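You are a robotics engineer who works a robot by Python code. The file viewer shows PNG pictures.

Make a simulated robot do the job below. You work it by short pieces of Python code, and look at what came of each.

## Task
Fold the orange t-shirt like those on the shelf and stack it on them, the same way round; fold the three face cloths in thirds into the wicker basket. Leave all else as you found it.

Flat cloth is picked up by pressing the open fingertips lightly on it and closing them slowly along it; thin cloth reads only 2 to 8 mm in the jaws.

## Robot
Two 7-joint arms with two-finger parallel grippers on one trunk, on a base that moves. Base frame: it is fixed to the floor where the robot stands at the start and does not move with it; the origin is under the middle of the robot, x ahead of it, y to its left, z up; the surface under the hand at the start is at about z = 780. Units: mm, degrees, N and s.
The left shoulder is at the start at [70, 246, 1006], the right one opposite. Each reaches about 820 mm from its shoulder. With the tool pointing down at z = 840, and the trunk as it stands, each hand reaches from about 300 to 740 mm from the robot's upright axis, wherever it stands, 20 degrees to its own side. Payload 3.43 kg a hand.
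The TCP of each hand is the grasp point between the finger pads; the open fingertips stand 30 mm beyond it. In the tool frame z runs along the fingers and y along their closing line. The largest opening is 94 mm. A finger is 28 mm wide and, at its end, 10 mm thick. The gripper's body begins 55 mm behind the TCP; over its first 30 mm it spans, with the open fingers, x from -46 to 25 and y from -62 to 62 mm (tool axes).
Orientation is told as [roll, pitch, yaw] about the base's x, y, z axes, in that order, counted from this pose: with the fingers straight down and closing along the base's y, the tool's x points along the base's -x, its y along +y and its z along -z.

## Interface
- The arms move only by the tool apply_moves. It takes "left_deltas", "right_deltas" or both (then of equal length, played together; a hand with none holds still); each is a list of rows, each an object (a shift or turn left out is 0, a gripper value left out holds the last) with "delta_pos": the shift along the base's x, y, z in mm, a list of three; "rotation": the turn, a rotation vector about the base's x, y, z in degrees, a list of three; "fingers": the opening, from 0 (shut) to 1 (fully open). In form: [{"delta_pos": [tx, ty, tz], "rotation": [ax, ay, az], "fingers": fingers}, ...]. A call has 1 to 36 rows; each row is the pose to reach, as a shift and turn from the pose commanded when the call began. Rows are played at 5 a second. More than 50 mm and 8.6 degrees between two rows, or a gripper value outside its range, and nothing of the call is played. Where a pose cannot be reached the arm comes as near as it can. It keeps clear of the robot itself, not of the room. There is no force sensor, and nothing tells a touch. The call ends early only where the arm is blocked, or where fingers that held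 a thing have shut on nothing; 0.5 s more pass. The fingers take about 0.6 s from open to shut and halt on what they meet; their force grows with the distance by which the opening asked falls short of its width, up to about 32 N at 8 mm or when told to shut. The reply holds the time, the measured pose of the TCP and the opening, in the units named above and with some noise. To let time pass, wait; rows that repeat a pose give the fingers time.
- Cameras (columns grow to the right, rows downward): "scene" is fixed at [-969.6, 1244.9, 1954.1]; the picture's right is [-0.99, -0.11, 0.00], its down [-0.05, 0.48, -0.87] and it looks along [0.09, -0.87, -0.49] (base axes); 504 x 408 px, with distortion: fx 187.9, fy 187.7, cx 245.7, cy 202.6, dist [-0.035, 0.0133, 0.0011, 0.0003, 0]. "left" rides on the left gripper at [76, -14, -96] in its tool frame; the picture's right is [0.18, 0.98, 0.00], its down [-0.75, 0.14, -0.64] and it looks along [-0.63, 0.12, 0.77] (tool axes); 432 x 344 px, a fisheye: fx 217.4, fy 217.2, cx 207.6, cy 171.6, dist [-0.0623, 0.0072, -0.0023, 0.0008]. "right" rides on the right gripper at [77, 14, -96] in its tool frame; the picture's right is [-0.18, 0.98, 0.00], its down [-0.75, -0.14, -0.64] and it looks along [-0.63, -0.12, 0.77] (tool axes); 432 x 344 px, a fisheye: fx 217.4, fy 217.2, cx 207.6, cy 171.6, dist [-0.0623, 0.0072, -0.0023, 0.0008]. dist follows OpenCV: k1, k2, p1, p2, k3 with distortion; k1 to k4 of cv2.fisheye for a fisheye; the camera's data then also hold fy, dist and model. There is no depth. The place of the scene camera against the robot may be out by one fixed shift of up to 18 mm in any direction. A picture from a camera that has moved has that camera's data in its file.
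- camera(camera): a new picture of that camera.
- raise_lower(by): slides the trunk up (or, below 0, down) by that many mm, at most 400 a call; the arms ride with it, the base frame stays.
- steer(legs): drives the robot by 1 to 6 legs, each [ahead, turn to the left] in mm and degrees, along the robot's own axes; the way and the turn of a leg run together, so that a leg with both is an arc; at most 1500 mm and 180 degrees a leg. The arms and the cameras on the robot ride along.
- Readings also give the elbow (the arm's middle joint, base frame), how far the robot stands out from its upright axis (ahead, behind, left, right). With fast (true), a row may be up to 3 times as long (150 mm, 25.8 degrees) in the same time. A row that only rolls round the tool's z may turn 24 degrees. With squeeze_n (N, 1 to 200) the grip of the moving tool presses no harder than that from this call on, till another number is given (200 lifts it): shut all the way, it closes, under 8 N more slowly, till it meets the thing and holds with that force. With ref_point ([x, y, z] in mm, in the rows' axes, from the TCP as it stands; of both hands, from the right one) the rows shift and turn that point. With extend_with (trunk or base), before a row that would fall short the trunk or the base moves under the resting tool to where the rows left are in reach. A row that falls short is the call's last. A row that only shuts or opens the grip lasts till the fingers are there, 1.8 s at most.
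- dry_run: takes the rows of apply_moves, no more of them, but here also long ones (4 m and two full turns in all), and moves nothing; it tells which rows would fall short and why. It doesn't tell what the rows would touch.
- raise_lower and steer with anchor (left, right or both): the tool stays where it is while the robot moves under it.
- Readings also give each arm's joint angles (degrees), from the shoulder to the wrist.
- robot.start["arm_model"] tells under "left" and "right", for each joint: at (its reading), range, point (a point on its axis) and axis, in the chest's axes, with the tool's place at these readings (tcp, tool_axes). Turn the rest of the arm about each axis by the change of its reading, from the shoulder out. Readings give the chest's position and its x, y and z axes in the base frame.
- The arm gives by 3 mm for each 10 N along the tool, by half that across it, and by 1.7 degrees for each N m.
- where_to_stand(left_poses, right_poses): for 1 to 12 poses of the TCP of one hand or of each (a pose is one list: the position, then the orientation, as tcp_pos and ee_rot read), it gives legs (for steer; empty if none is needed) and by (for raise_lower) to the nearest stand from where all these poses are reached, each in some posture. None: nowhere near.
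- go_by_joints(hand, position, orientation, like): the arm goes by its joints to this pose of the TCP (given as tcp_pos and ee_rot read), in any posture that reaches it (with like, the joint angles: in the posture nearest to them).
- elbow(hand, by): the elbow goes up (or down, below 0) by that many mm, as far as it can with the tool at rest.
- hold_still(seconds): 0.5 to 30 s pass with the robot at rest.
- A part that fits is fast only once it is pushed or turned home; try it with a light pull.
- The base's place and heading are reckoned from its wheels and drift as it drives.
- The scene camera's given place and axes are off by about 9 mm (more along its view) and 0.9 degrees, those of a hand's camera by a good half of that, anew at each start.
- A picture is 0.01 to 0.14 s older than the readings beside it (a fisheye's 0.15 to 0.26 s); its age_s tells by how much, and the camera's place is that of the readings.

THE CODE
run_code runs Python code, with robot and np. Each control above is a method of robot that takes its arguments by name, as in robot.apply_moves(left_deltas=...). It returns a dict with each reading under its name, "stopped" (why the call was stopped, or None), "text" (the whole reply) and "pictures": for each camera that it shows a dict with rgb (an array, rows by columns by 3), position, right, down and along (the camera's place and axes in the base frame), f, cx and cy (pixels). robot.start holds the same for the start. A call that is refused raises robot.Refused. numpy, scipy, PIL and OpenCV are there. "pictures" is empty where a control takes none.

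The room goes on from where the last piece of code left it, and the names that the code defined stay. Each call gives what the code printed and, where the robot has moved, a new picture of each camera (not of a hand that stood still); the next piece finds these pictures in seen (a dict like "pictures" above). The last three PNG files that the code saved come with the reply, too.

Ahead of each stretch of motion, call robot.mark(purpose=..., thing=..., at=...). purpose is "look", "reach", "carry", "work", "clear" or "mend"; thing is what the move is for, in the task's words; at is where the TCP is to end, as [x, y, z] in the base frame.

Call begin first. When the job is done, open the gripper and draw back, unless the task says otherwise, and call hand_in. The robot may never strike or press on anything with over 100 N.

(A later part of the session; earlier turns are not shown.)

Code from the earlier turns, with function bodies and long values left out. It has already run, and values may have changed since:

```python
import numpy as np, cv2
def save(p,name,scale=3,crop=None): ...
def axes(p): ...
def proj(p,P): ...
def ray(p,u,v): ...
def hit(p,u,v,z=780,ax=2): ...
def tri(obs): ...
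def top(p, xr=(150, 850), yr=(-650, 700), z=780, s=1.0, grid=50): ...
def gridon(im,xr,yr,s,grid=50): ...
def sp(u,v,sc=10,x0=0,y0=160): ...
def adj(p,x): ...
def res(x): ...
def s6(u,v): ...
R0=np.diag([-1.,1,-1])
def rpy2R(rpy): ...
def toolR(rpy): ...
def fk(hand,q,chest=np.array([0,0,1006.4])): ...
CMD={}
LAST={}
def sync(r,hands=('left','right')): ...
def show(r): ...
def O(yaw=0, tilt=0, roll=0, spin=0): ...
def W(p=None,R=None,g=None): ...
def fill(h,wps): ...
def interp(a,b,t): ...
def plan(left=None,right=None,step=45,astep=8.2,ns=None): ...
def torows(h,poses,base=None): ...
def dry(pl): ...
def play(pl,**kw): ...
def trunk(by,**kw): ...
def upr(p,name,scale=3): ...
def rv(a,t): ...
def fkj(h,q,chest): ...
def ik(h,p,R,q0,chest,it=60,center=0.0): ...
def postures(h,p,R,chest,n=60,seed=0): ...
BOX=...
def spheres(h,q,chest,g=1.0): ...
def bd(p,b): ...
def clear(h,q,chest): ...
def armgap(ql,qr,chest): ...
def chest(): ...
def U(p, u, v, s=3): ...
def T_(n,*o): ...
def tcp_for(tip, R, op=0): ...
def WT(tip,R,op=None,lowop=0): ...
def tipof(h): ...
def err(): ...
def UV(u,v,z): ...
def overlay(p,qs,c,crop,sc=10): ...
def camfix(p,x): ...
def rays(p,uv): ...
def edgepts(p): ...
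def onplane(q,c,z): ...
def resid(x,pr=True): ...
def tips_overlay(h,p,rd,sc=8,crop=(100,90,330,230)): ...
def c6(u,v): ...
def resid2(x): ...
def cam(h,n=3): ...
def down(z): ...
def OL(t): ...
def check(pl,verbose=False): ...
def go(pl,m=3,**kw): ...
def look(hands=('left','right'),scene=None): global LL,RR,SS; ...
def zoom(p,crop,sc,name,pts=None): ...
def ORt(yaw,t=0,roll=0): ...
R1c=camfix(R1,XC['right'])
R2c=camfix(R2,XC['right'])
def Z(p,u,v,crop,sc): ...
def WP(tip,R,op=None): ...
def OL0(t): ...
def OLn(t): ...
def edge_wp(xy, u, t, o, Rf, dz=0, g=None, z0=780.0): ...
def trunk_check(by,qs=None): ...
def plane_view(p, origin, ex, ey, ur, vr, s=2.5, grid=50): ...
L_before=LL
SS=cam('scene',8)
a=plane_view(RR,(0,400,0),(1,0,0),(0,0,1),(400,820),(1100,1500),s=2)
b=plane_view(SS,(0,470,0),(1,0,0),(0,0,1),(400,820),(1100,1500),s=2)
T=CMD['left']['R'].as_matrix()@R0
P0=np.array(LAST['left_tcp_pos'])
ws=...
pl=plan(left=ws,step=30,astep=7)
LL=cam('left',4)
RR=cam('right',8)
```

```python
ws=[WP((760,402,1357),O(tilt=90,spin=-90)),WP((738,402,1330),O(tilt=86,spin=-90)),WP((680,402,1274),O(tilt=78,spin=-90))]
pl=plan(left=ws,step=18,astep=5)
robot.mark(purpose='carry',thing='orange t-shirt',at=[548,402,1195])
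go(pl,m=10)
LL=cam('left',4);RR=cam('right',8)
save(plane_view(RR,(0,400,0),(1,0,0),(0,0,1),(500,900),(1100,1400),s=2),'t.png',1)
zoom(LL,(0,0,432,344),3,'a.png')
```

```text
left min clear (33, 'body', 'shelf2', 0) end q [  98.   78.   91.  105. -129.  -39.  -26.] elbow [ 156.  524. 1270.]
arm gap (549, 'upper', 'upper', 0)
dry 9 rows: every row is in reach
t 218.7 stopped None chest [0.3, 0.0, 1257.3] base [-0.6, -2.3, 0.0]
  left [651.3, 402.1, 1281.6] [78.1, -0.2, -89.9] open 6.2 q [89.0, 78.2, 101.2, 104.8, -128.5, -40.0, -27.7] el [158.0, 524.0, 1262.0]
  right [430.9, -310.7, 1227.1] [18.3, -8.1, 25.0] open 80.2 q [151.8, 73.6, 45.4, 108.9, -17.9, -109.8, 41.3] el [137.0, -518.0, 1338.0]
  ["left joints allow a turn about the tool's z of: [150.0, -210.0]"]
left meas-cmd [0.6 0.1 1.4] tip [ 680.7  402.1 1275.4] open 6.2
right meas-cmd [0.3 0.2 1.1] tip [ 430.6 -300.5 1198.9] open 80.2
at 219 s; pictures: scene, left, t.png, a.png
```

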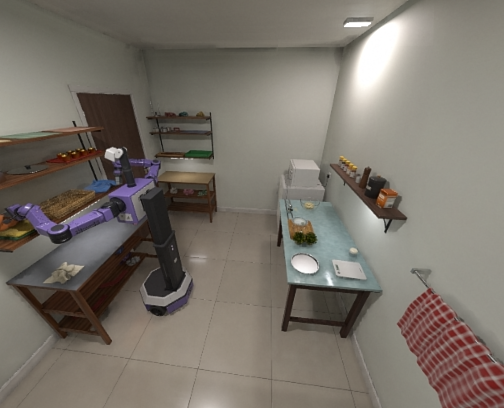

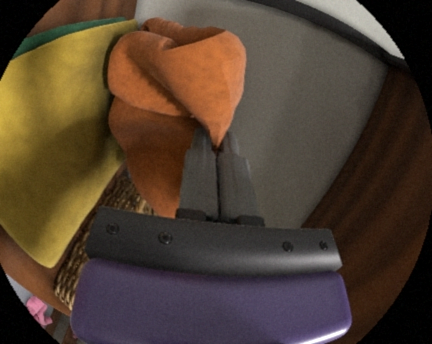

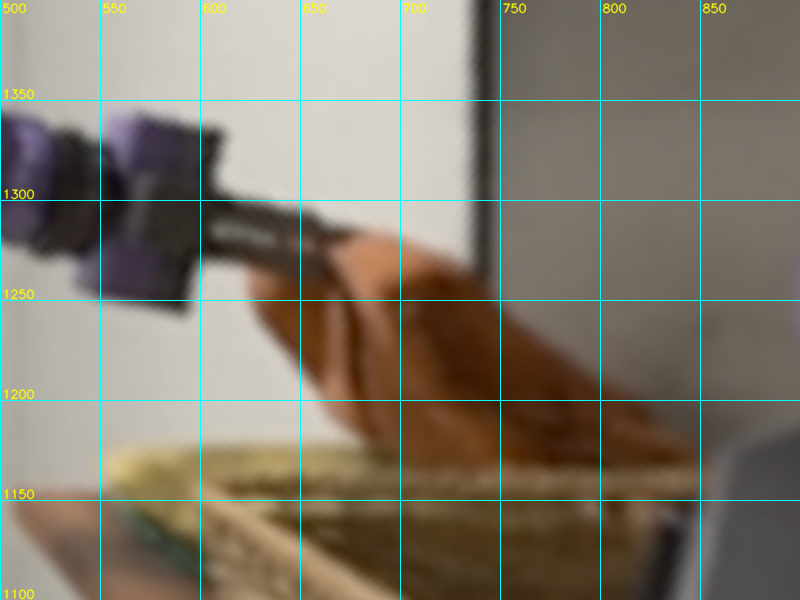

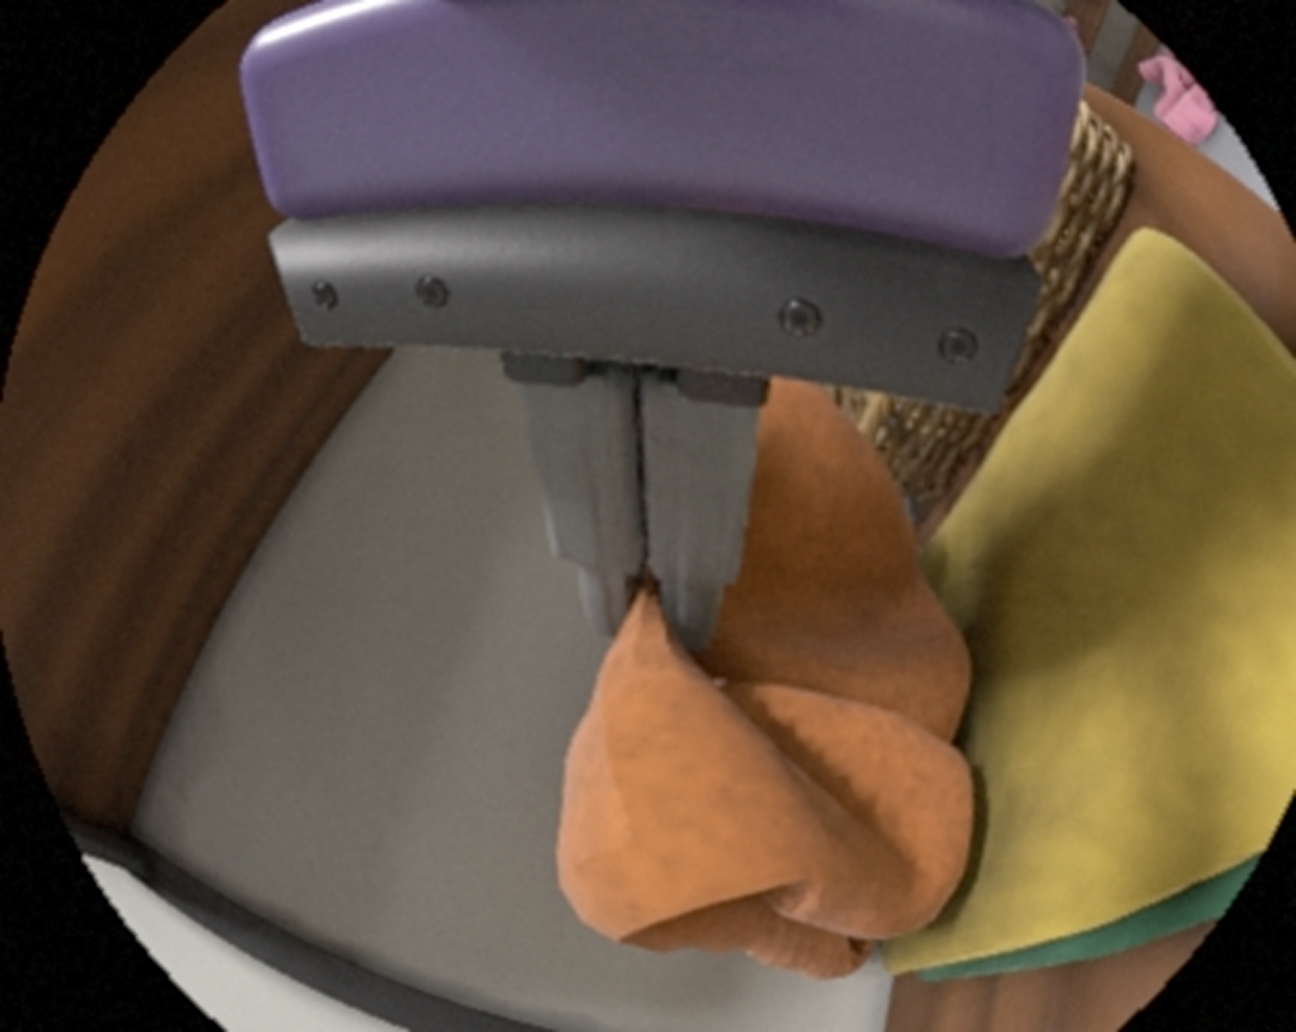

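```python
save(top(LL,(520,830),(230,560),z=1165,s=2.5,grid=50),'t.png',1);print(LL['position'])
```

```text
[ 548.79870531  485.09349182 1284.7740062 ]
at 219 s; pictures: t.png
```

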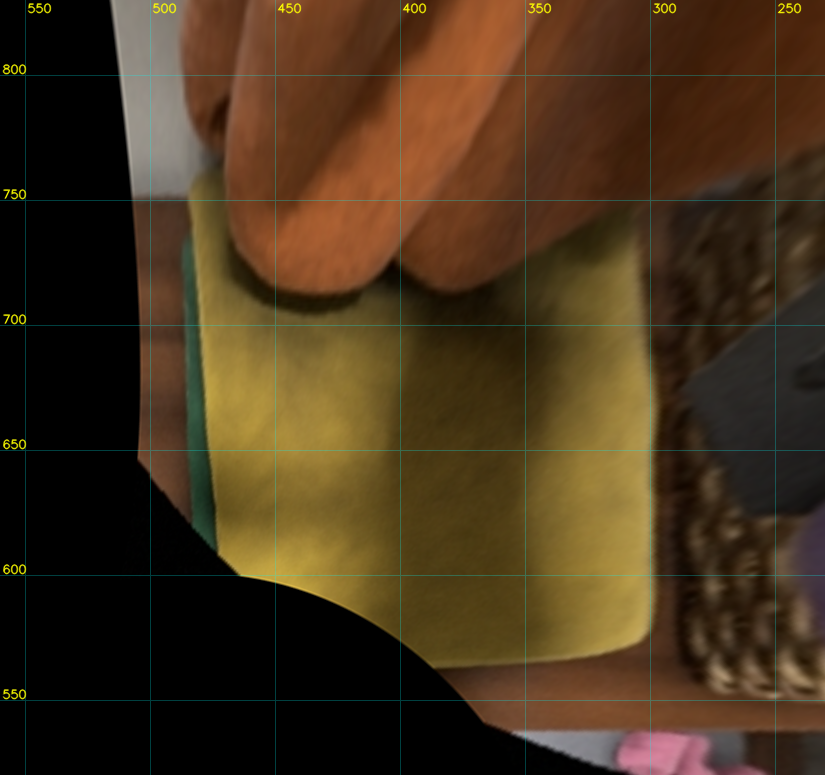

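```python
ws=[WP((635,399,1232),O(tilt=76,spin=-90)),WP((600,397,1204),O(tilt=78,spin=-90)),WP((584,397,1190),O(tilt=80,spin=-90))]
pl=plan(left=ws,step=18,astep=5)
go(pl,m=10)
LL=cam('left',4);RR=cam('right',8);SS=cam('scene',8)
save(plane_view(RR,(0,400,0),(1,0,0),(0,0,1),(480,900),(1100,1400),s=2),'t.png',1)
zoom(LL,(0,0,432,344),3,'a.png');save(SS,'s.png',14,(0,195,70,255))
```

```text
left min clear (35, 'body', 'stack', 3) end q [  95.   97.   80.  127. -161.  -35.   -1.] elbow [  63.  537. 1251.]
arm gap (558, 'upper', 'upper', 0)
dry 9 rows: every row is in reach
t 221.0 stopped None chest [0.2, 0.1, 1257.4] base [-0.6, -2.3, 0.0]
  left [555.4, 397.4, 1196.5] [79.9, -0.3, -89.9] open 6.2 q [83.5, 97.0, 91.2, 126.7, -161.5, -35.0, 1.1] el [64.0, 537.0, 1259.0]
  right [430.8, -310.7, 1227.1] [18.3, -8.1, 25.0] open 80.2 q [151.8, 73.6, 45.4, 108.9, -17.9, -109.8, 41.3] el [137.0, -518.0, 1338.0]
  ["left joints allow a turn about the tool's z of: [170.0, -180.0]"]
left meas-cmd [0.9 0.4 1.3] tip [ 584.9  397.4 1191.2] open 6.2
right meas-cmd [0.2 0.2 1.1] tip [ 430.5 -300.5 1198.9] open 80.2
at 223 s; pictures: scene, left, t.png, a.png, s.png
```

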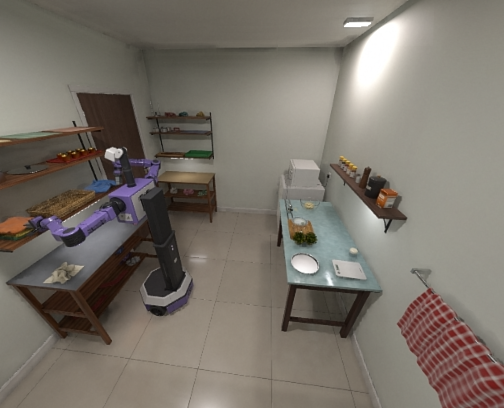

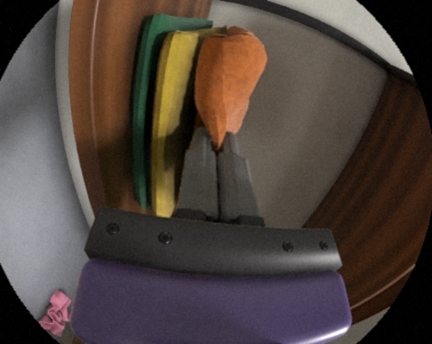

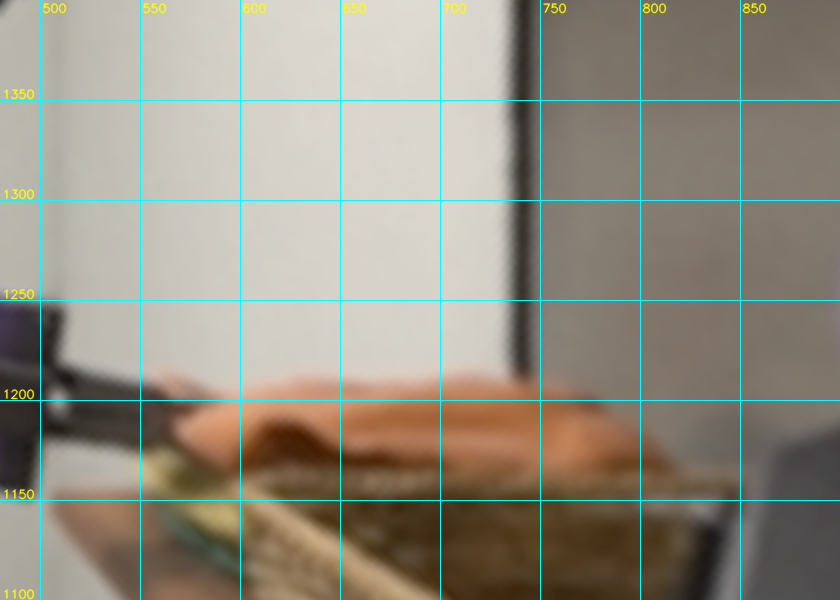

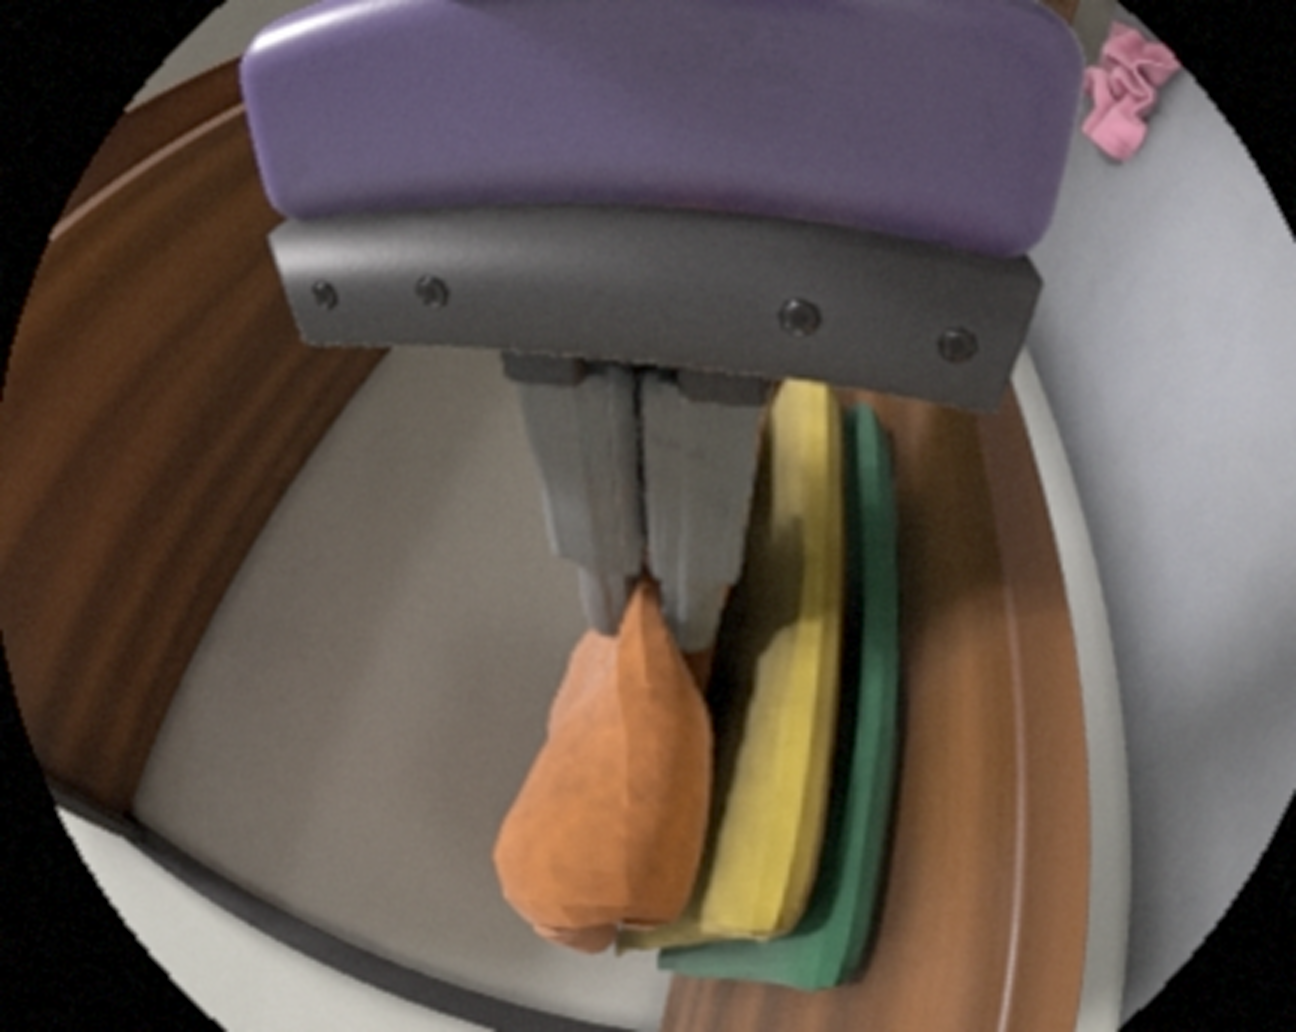

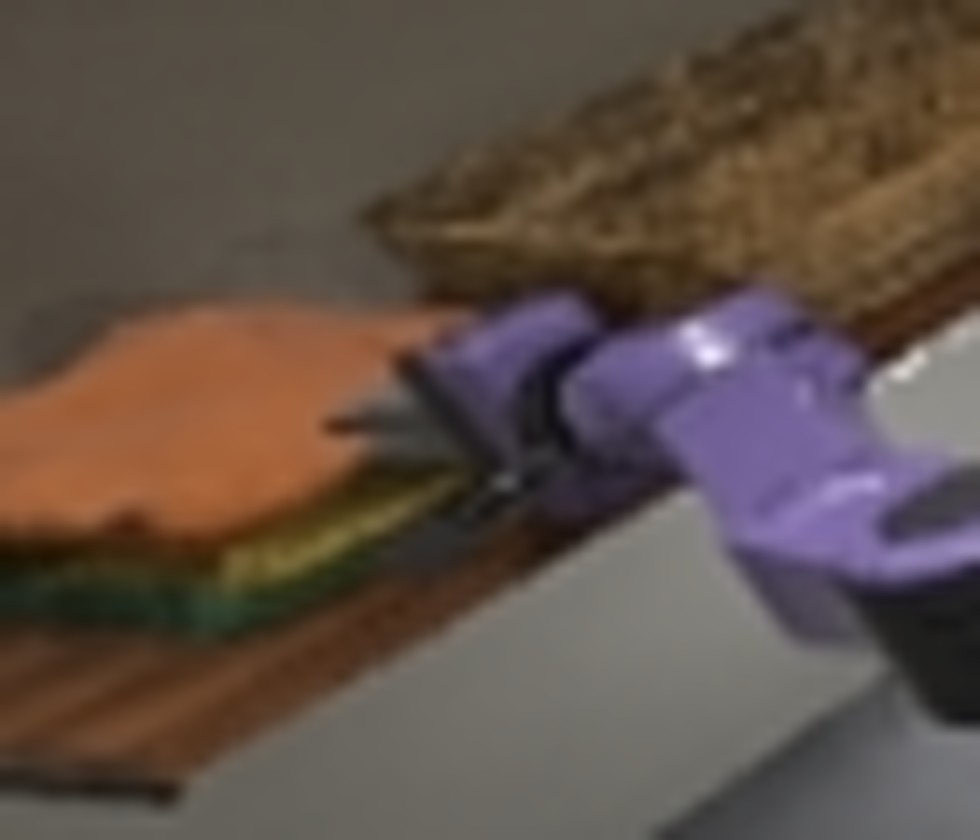

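```python
ws=[WP((583,397,1188),O(tilt=78,spin=-90),22),WP((560,397,1191),O(tilt=75,spin=-90),24),WP((535,397,1200),O(tilt=70,spin=-90),26),WP((530,385,1265),O(tilt=42,spin=-70),60)]
pl=plan(left=ws,step=30,astep=7)
robot.mark(purpose='clear',thing='orange t-shirt',at=[510,385,1287])
go(pl,m=10)
LL=cam('left',6);RR=cam('right',8);SS=cam('scene',8)
save(top(LL,(520,830),(230,560),z=1185,s=2.5,grid=50),'t.png',1)
zoom(LL,(0,0,432,344),3,'a.png');save(SS,'s.png',14,(0,195,70,255))
```

```text
left min clear (51, 'body', 'shelf1', 0) end q [107.  85. 102. 116. -69. -95. -10.] elbow [ 120.  532. 1279.]
arm gap (557, 'upper', 'upper', 2)
dry 8 rows: every row is in reach
t 225.6 stopped None chest [-0.1, 0.1, 1254.4] base [-0.6, -2.3, 0.0]
  left [509.7, 385.5, 1288.8] [40.5, -13.5, -75.1] open 60.2 q [89.5, 84.1, 121.1, 115.7, -68.8, -97.5, -9.2] el [125.0, 532.0, 1269.0]
  right [430.4, -310.6, 1227.7] [18.3, -8.1, 24.9] open 80.2 q [152.1, 73.4, 45.5, 108.6, -17.4, -110.3, 41.7] el [137.0, -518.0, 1336.0]
  ["left joints allow a turn about the tool's z of: [160.0, -180.0]"]
left meas-cmd [-0.2  0.5  1.5] tip [ 529.9  385.4 1266.6] open 60.2
right meas-cmd [-0.2  0.3  1.7] tip [ 430.1 -300.4 1199.5] open 80.2
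at 226 s; pictures: scene, left, t.png, a.png, s.png
```

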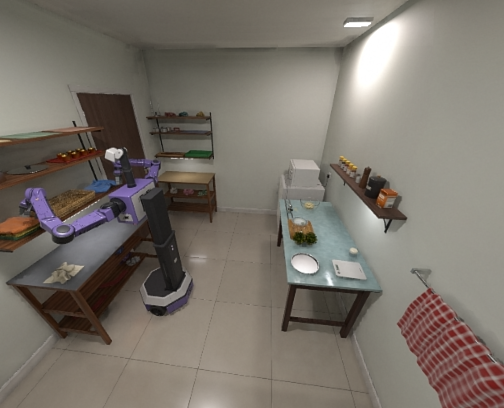

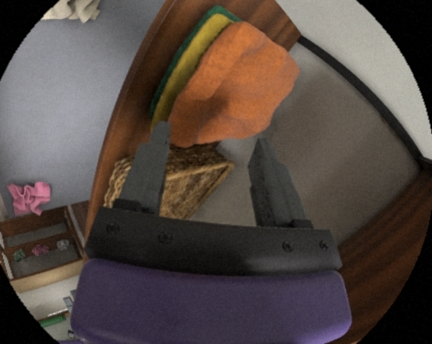

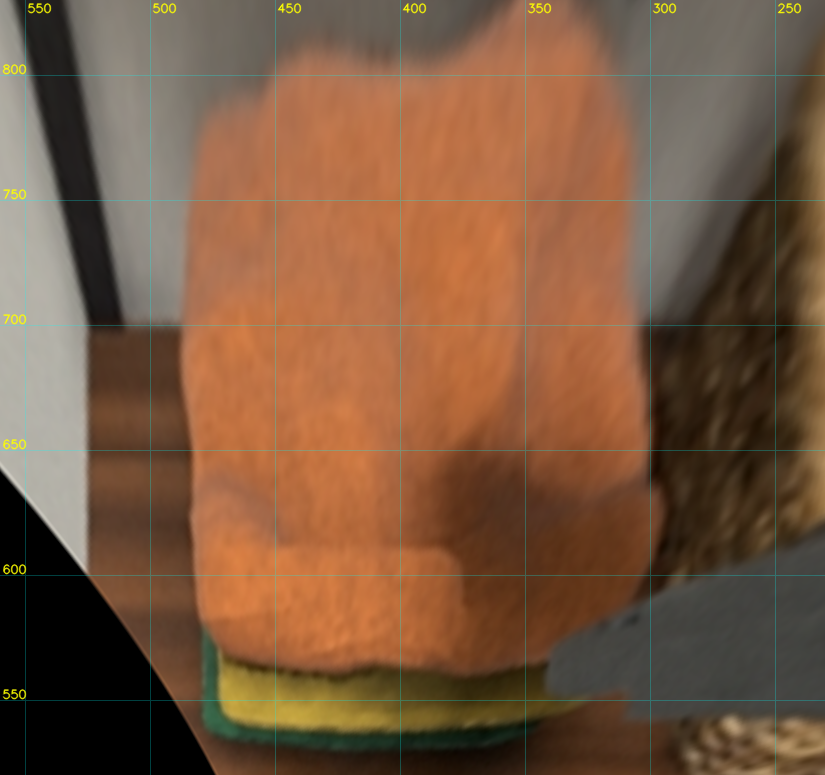

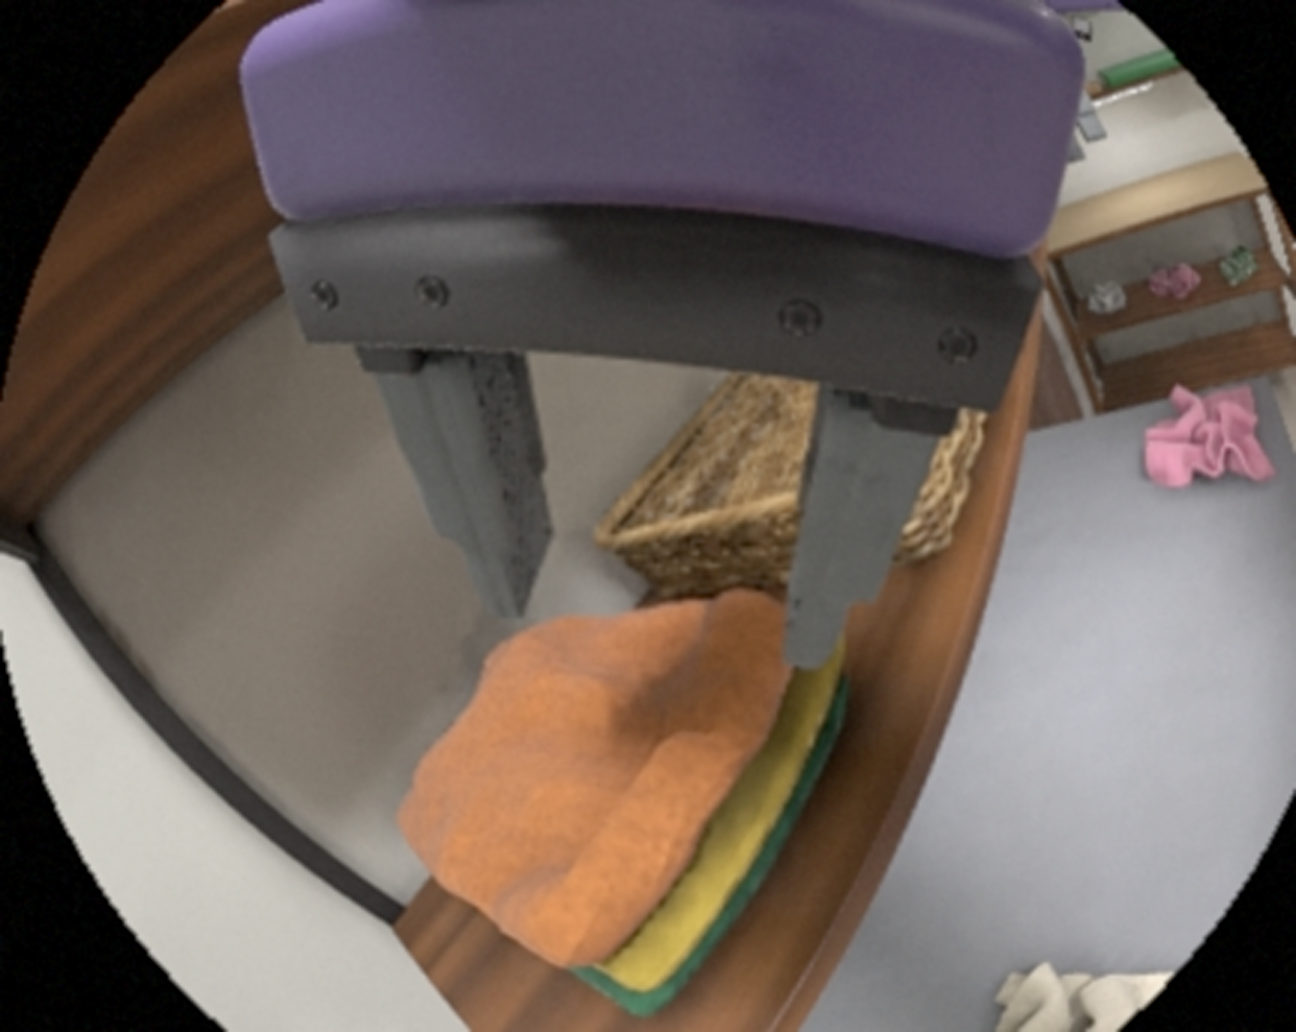

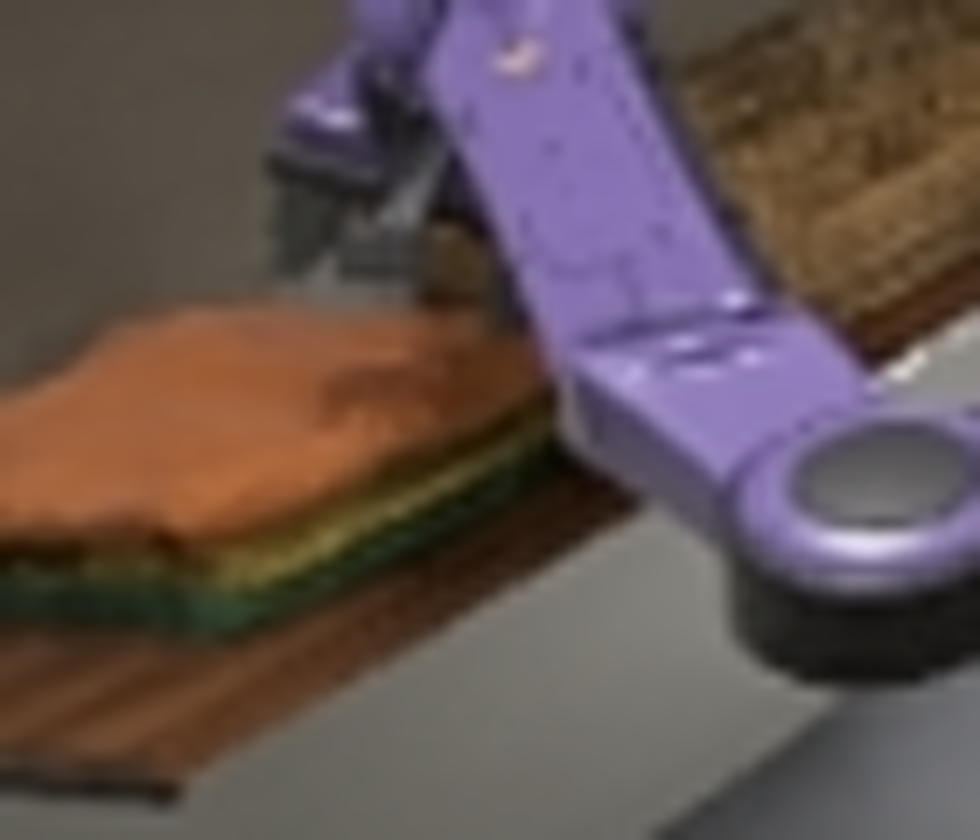

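```python
L_stack=LL
a=top(R1c,(500,830),(-480,-120),z=1135,s=2.5,grid=50);b=top(R2c,(500,830),(-480,-120),z=1135,s=2.5,grid=50)
save(np.hstack([a,b]),'t.png',1)
print(R1c['position'],R2c['position'],L_before['position'])
zoom(R2c,(0,0,432,344),3,'a.png')
save(top(L_before,(500,830),(-480,-120),z=1135,s=2.5,grid=50),'b.png',1)
```

```text
[ 282.05500641  -34.41320242 1302.8022621 ] [ 394.61467207 -129.22975349 1393.98665781] [ 333.97283344   45.74944168 1375.8870015 ]
at 226 s; pictures: t.png, a.png, b.png
```

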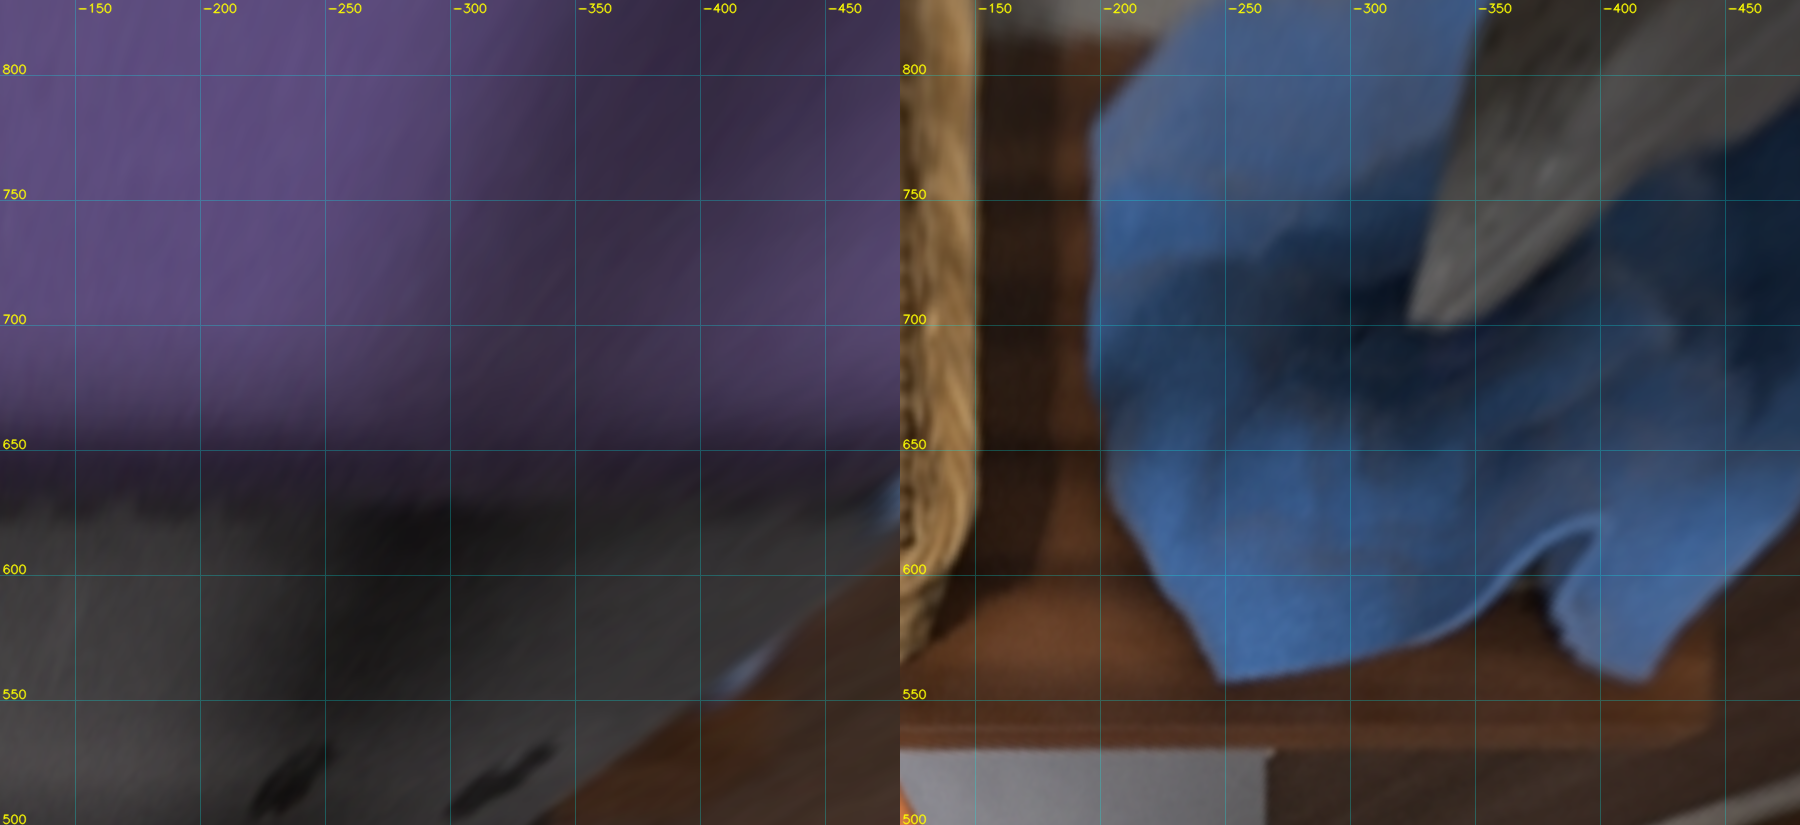

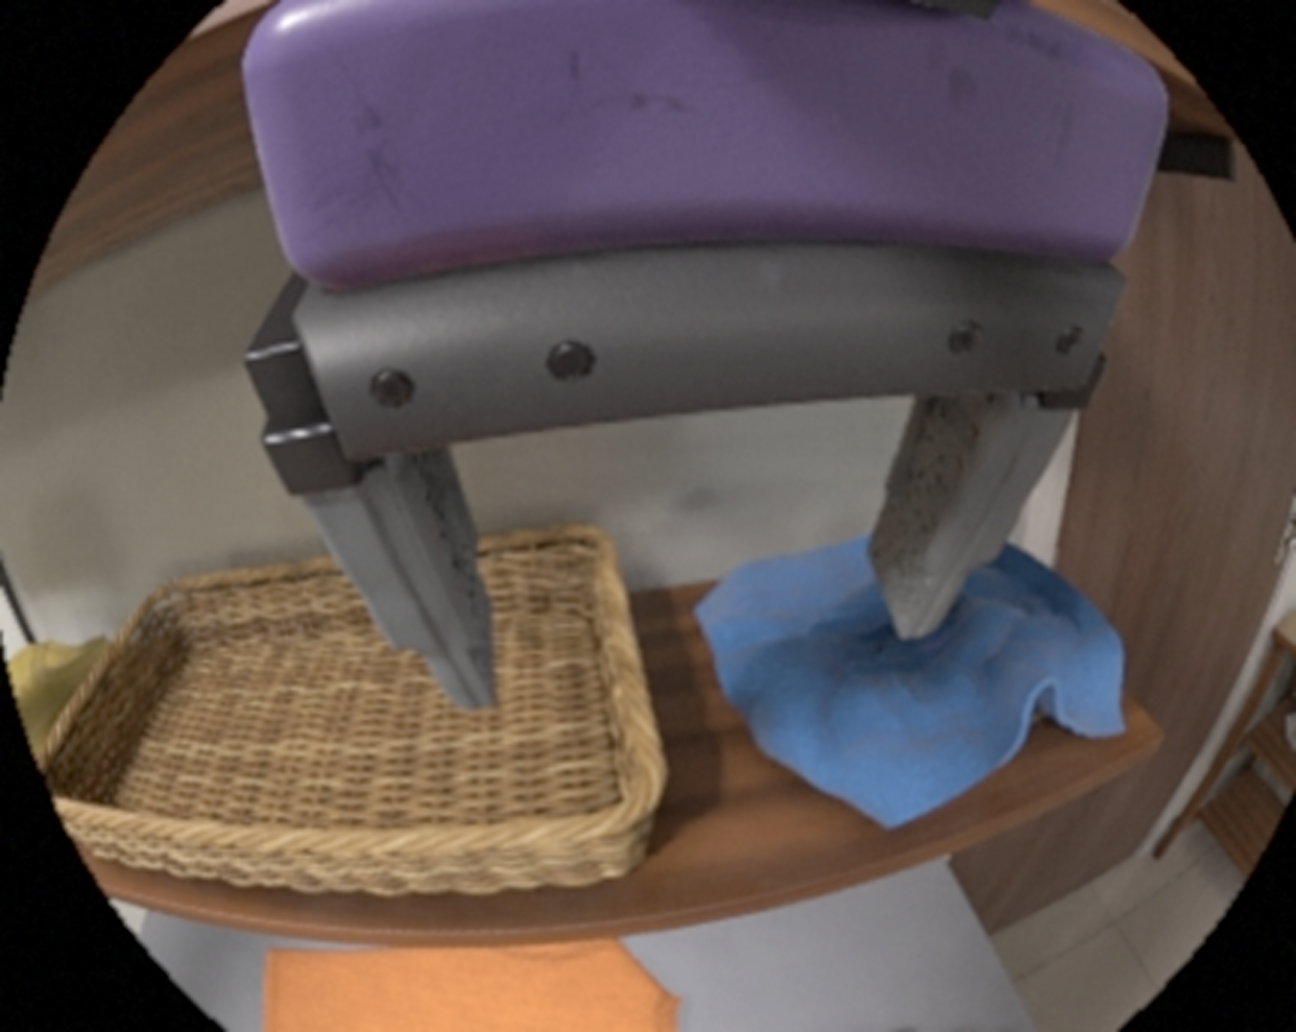

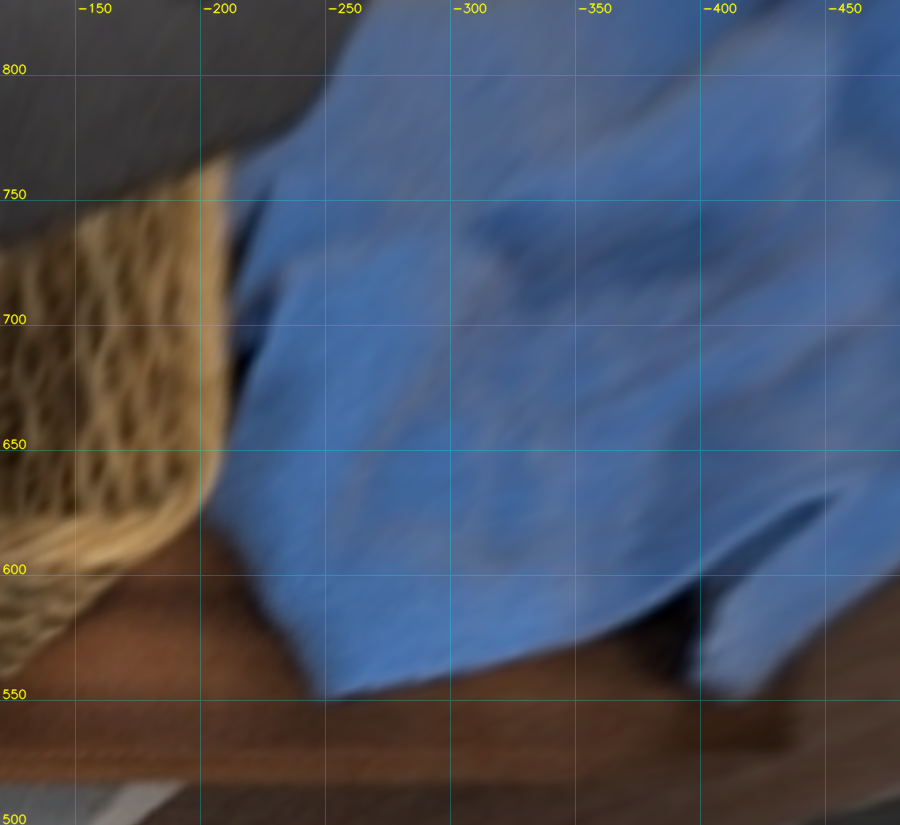

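```python
ch=chest()
q0=np.array([150,10,60,90,-30,-80,0.])
for yaw,tilt,roll in [(0,20,0),(0,20,-15),(0,20,-25),(0,20,-35),(-20,30,0),(-30,35,0),(-15,25,-15),(15,20,-35),(0,35,-25)]:
    R=O(yaw=yaw,tilt=tilt,roll=roll,spin=-90);w=WP((560,-255,1132),R)
    ps=postures('left',w['p'],R,ch,n=25)
    print((yaw,tilt,roll),len(ps),[np.round(p[1] if isinstance(p,tuple) else p) for p in ps[:2]])
```

```text
(0, 20, 0) 0 []
(0, 20, -15) 0 []
(0, 20, -25) 14 [array([100., -17.,  88.,  50.,  73.,  73., 134.]), array([ 97., -17.,  92.,  50., -72., -75.,  -5.])]
(0, 20, -35) 15 [array([ 93.,  -9.,  95.,  59., -76., -65.,  -9.]), array([103., -10.,  80.,  60., -61., -55., -13.])]
(-20, 30, 0) 0 []
(-30, 35, 0) 14 [array([ 97., -20.,  93.,  54., -87., -82., -19.]), array([ 94., -20.,  97.,  54.,  40.,  85., 112.])]
(-15, 25, -15) 14 [array([ 99., -21.,  91.,  45.,  65.,  79., 117.]), array([ 97., -21.,  94.,  45., -73., -81., -17.])]
(15, 20, -35) 12 [array([ 97., -11.,  90.,  63., -84., -66.,  16.]), array([102., -11.,  83.,  63., -78., -61.,  15.])]
(0, 35, -25) 12 [array([ 95., -12.,  91.,  66., -95., -71.,   7.]), array([ 91., -12.,  96.,  66.,  40.,  75., 144.])]
at 226 s; pictures: none, as the robot has not moved
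```

```python
pl=plan(left=[WP((535,270,1335),O(tilt=30,yaw=0,spin=0),60)],right=[WP((450,-360,1215),O(tilt=18,spin=60),55),WP((518,-408,1190),O(tilt=20,spin=90),40)],ns=None,step=40,astep=8) if False else None
Lw=[WP((532,330,1305),O(tilt=36,spin=-35),60),WP((535,280,1332),O(tilt=32,spin=0),60)]
Rw=[WP((462,-355,1205),O(tilt=16,spin=58),55),WP((518,-408,1190),O(tilt=20,spin=90),40)]
pl=plan(left=Lw,right=Rw,step=40,astep=8)
print(len(pl['left']))
robot.mark(purpose='reach',thing='blue face cloth',at=[508,-408,1218])
go(pl,m=10)
LL=cam('left',6);RR=cam('right',6)
save(top(LL,(520,830),(230,560),z=1190,s=2.5,grid=50),'t.png',1)
zoom(LL,(0,0,432,344),3,'a.png');zoom(RR,(0,0,432,344),3,'b.png')
```

```text
11
left min clear (23, 'body', 'shelf2', 6) end q [ 130.   60.   86.  102.  -48. -113.   79.] elbow [ 201.  483. 1363.]
right min clear (54, 'wrist', 'shelf2', 10) end q [ 125.   79.   74.  104.  -53. -107.  -31.] elbow [ 144. -524. 1297.]
arm gap (544, 'body', 'body', 5)
dry 11 rows: every row is in reach
t 228.4 stopped None chest [-0.1, 0.0, 1255.0] base [-0.6, -2.3, 0.0]
  left [519.0, 280.4, 1358.8] [0.1, -32.2, 0.0] open 60.2 q [110.7, 58.7, 110.1, 102.5, -49.0, -126.5, 87.1] el [229.0, 479.0, 1326.0]
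  right [507.9, -407.6, 1219.9] [-20.1, -0.2, 90.2] open 40.2 q [144.2, 76.6, 52.7, 104.4, -51.9, -101.7, -33.6] el [137.0, -522.0, 1318.0]
  ["left joints allow a turn about the tool's z of: [280.0, -90.0]", "right joints allow a turn about the tool's z of: [210.0, -140.0]"]
left meas-cmd [-0.1  0.4  1.4] tip [ 535.   280.5 1333.4] open 60.2
right meas-cmd [0.2 0.4 1.7] tip [ 518.2 -407.5 1191.7] open 40.2
at 228 s; pictures: scene, right, left, t.png, a.png, b.png
```

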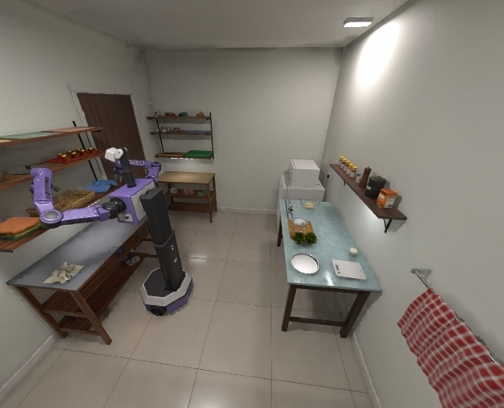

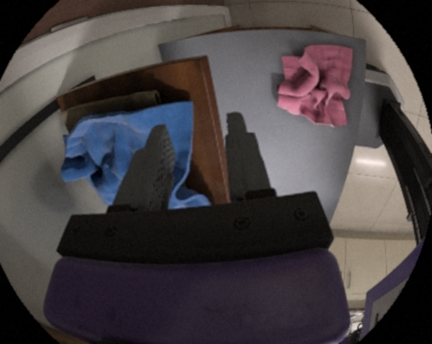

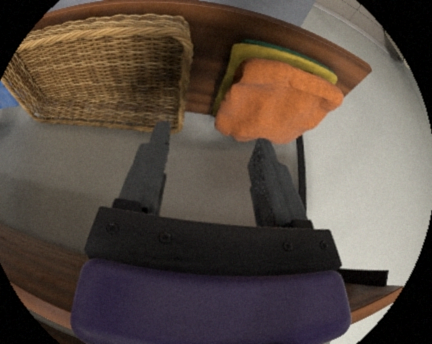

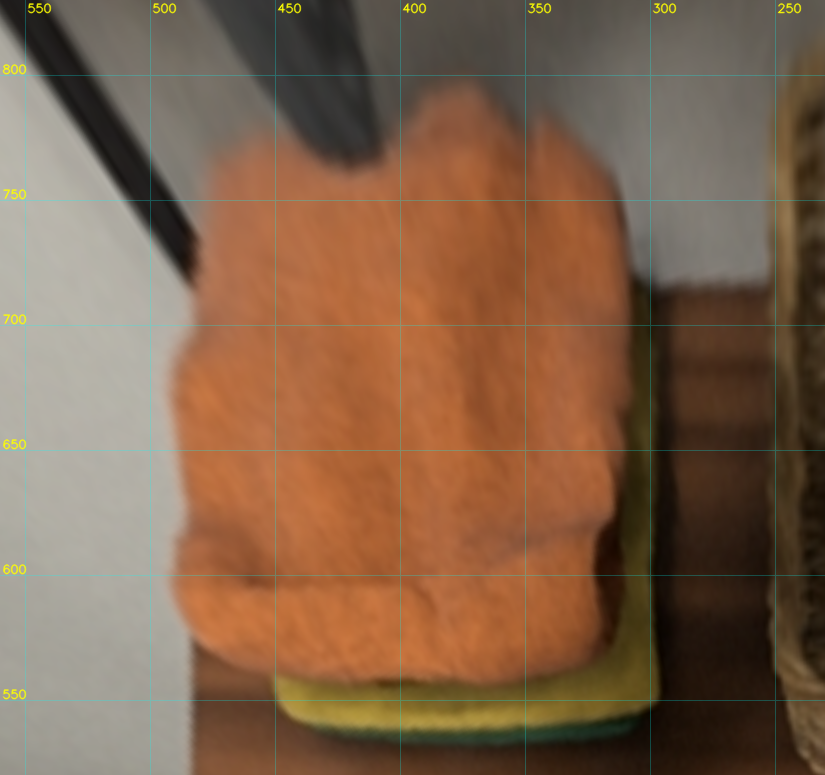

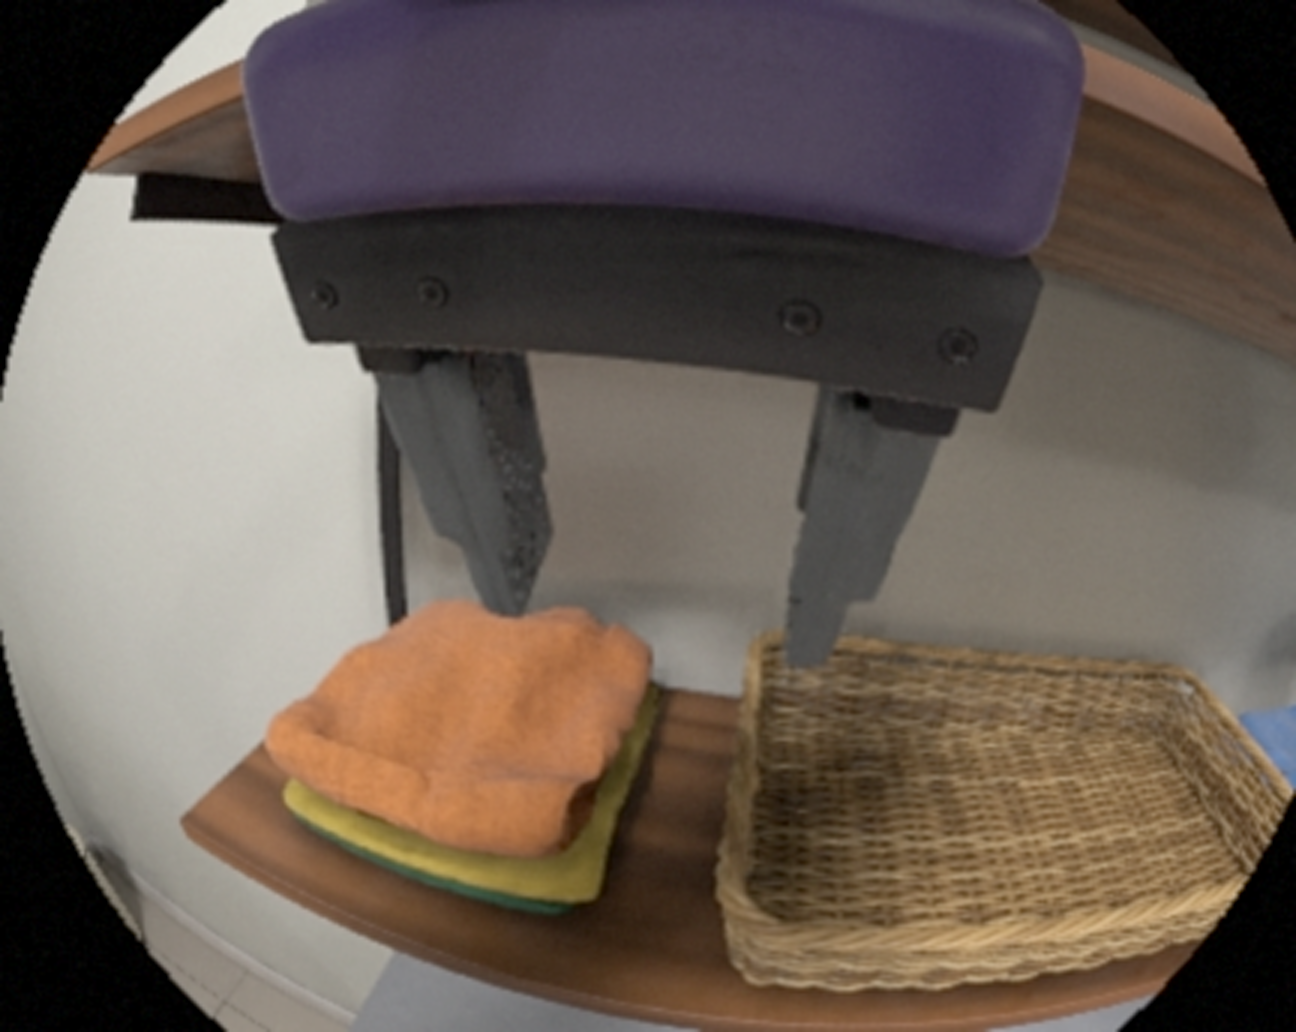

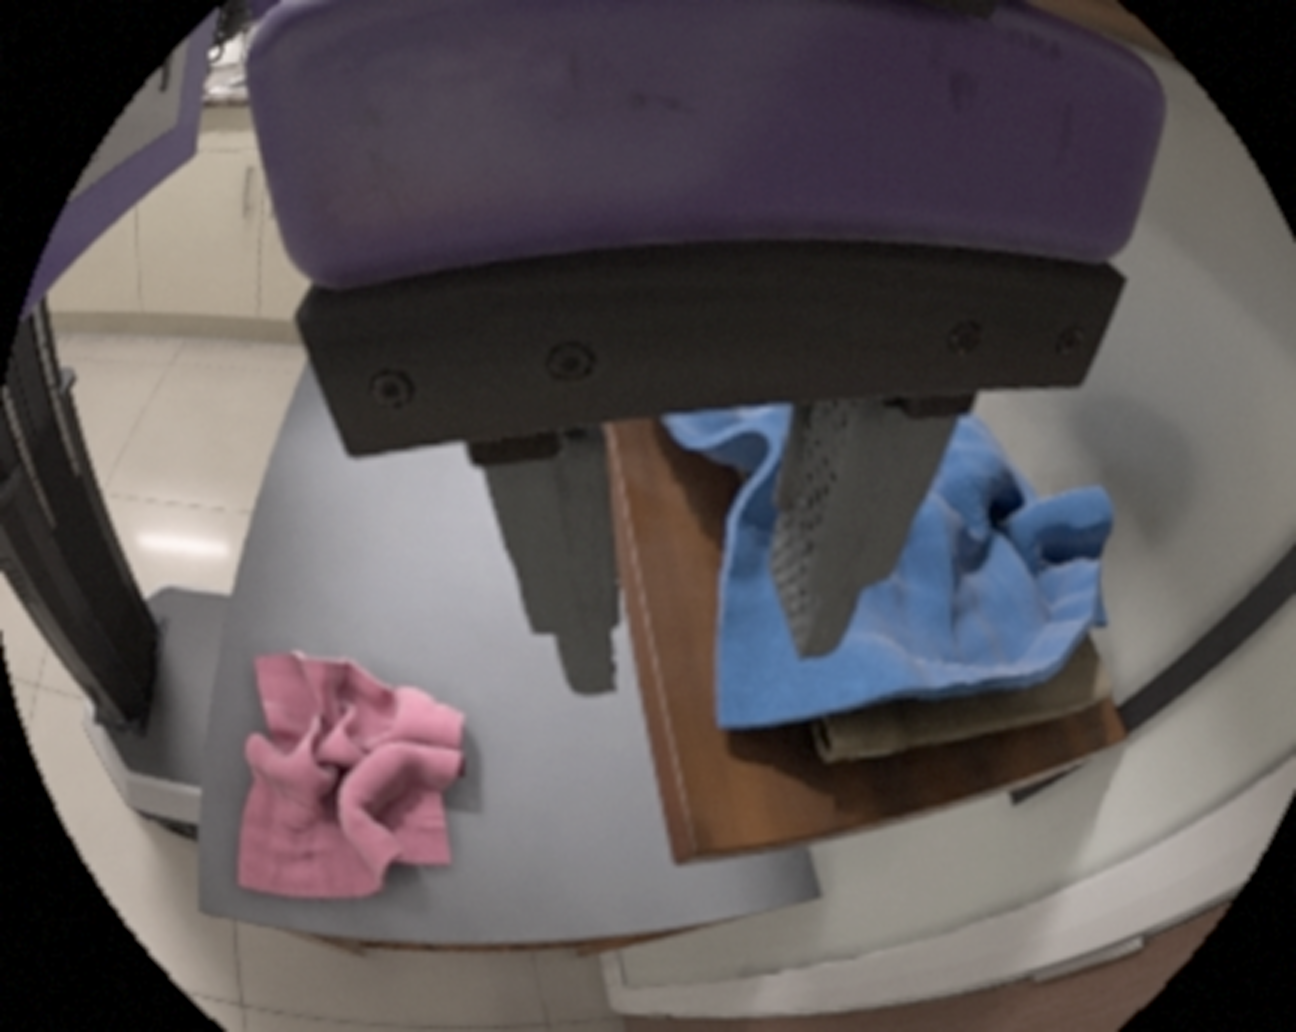

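```python
RR=cam('right',10);R_blue=RR
zoom(RR,(205,120,385,290),6,'a.png')
zoom(RR,(65,200,175,310),8,'b.png')
T_('C2',U(RR,720,727,3),U(R2c,1122,733,3))
T_('C2b',U(RR,720,727,3),U(L_before,1175,676,3))
T_('C1',U(RR,665,415,3),U(R2c,888,827,3))
for u,v in [(830,760),(1100,700),(680,862),(1125,742),(610,425)]: print(hit(*U(RR,u,v,3),1129).round())
```

```text
C2 [ 551. -410. 1139.] [3.1, 3.1]
C2b [ 553. -408. 1135.] [3.1, 3.1]
C1 [ 562. -251. 1129.] [0.2, 0.2]
[ 592. -422. 1129.]
[ 793. -419. 1129.]
[ 530. -450. 1129.]
[ 802. -449. 1129.]
[ 534. -264. 1129.]
at 228 s; pictures: a.png, b.png
```

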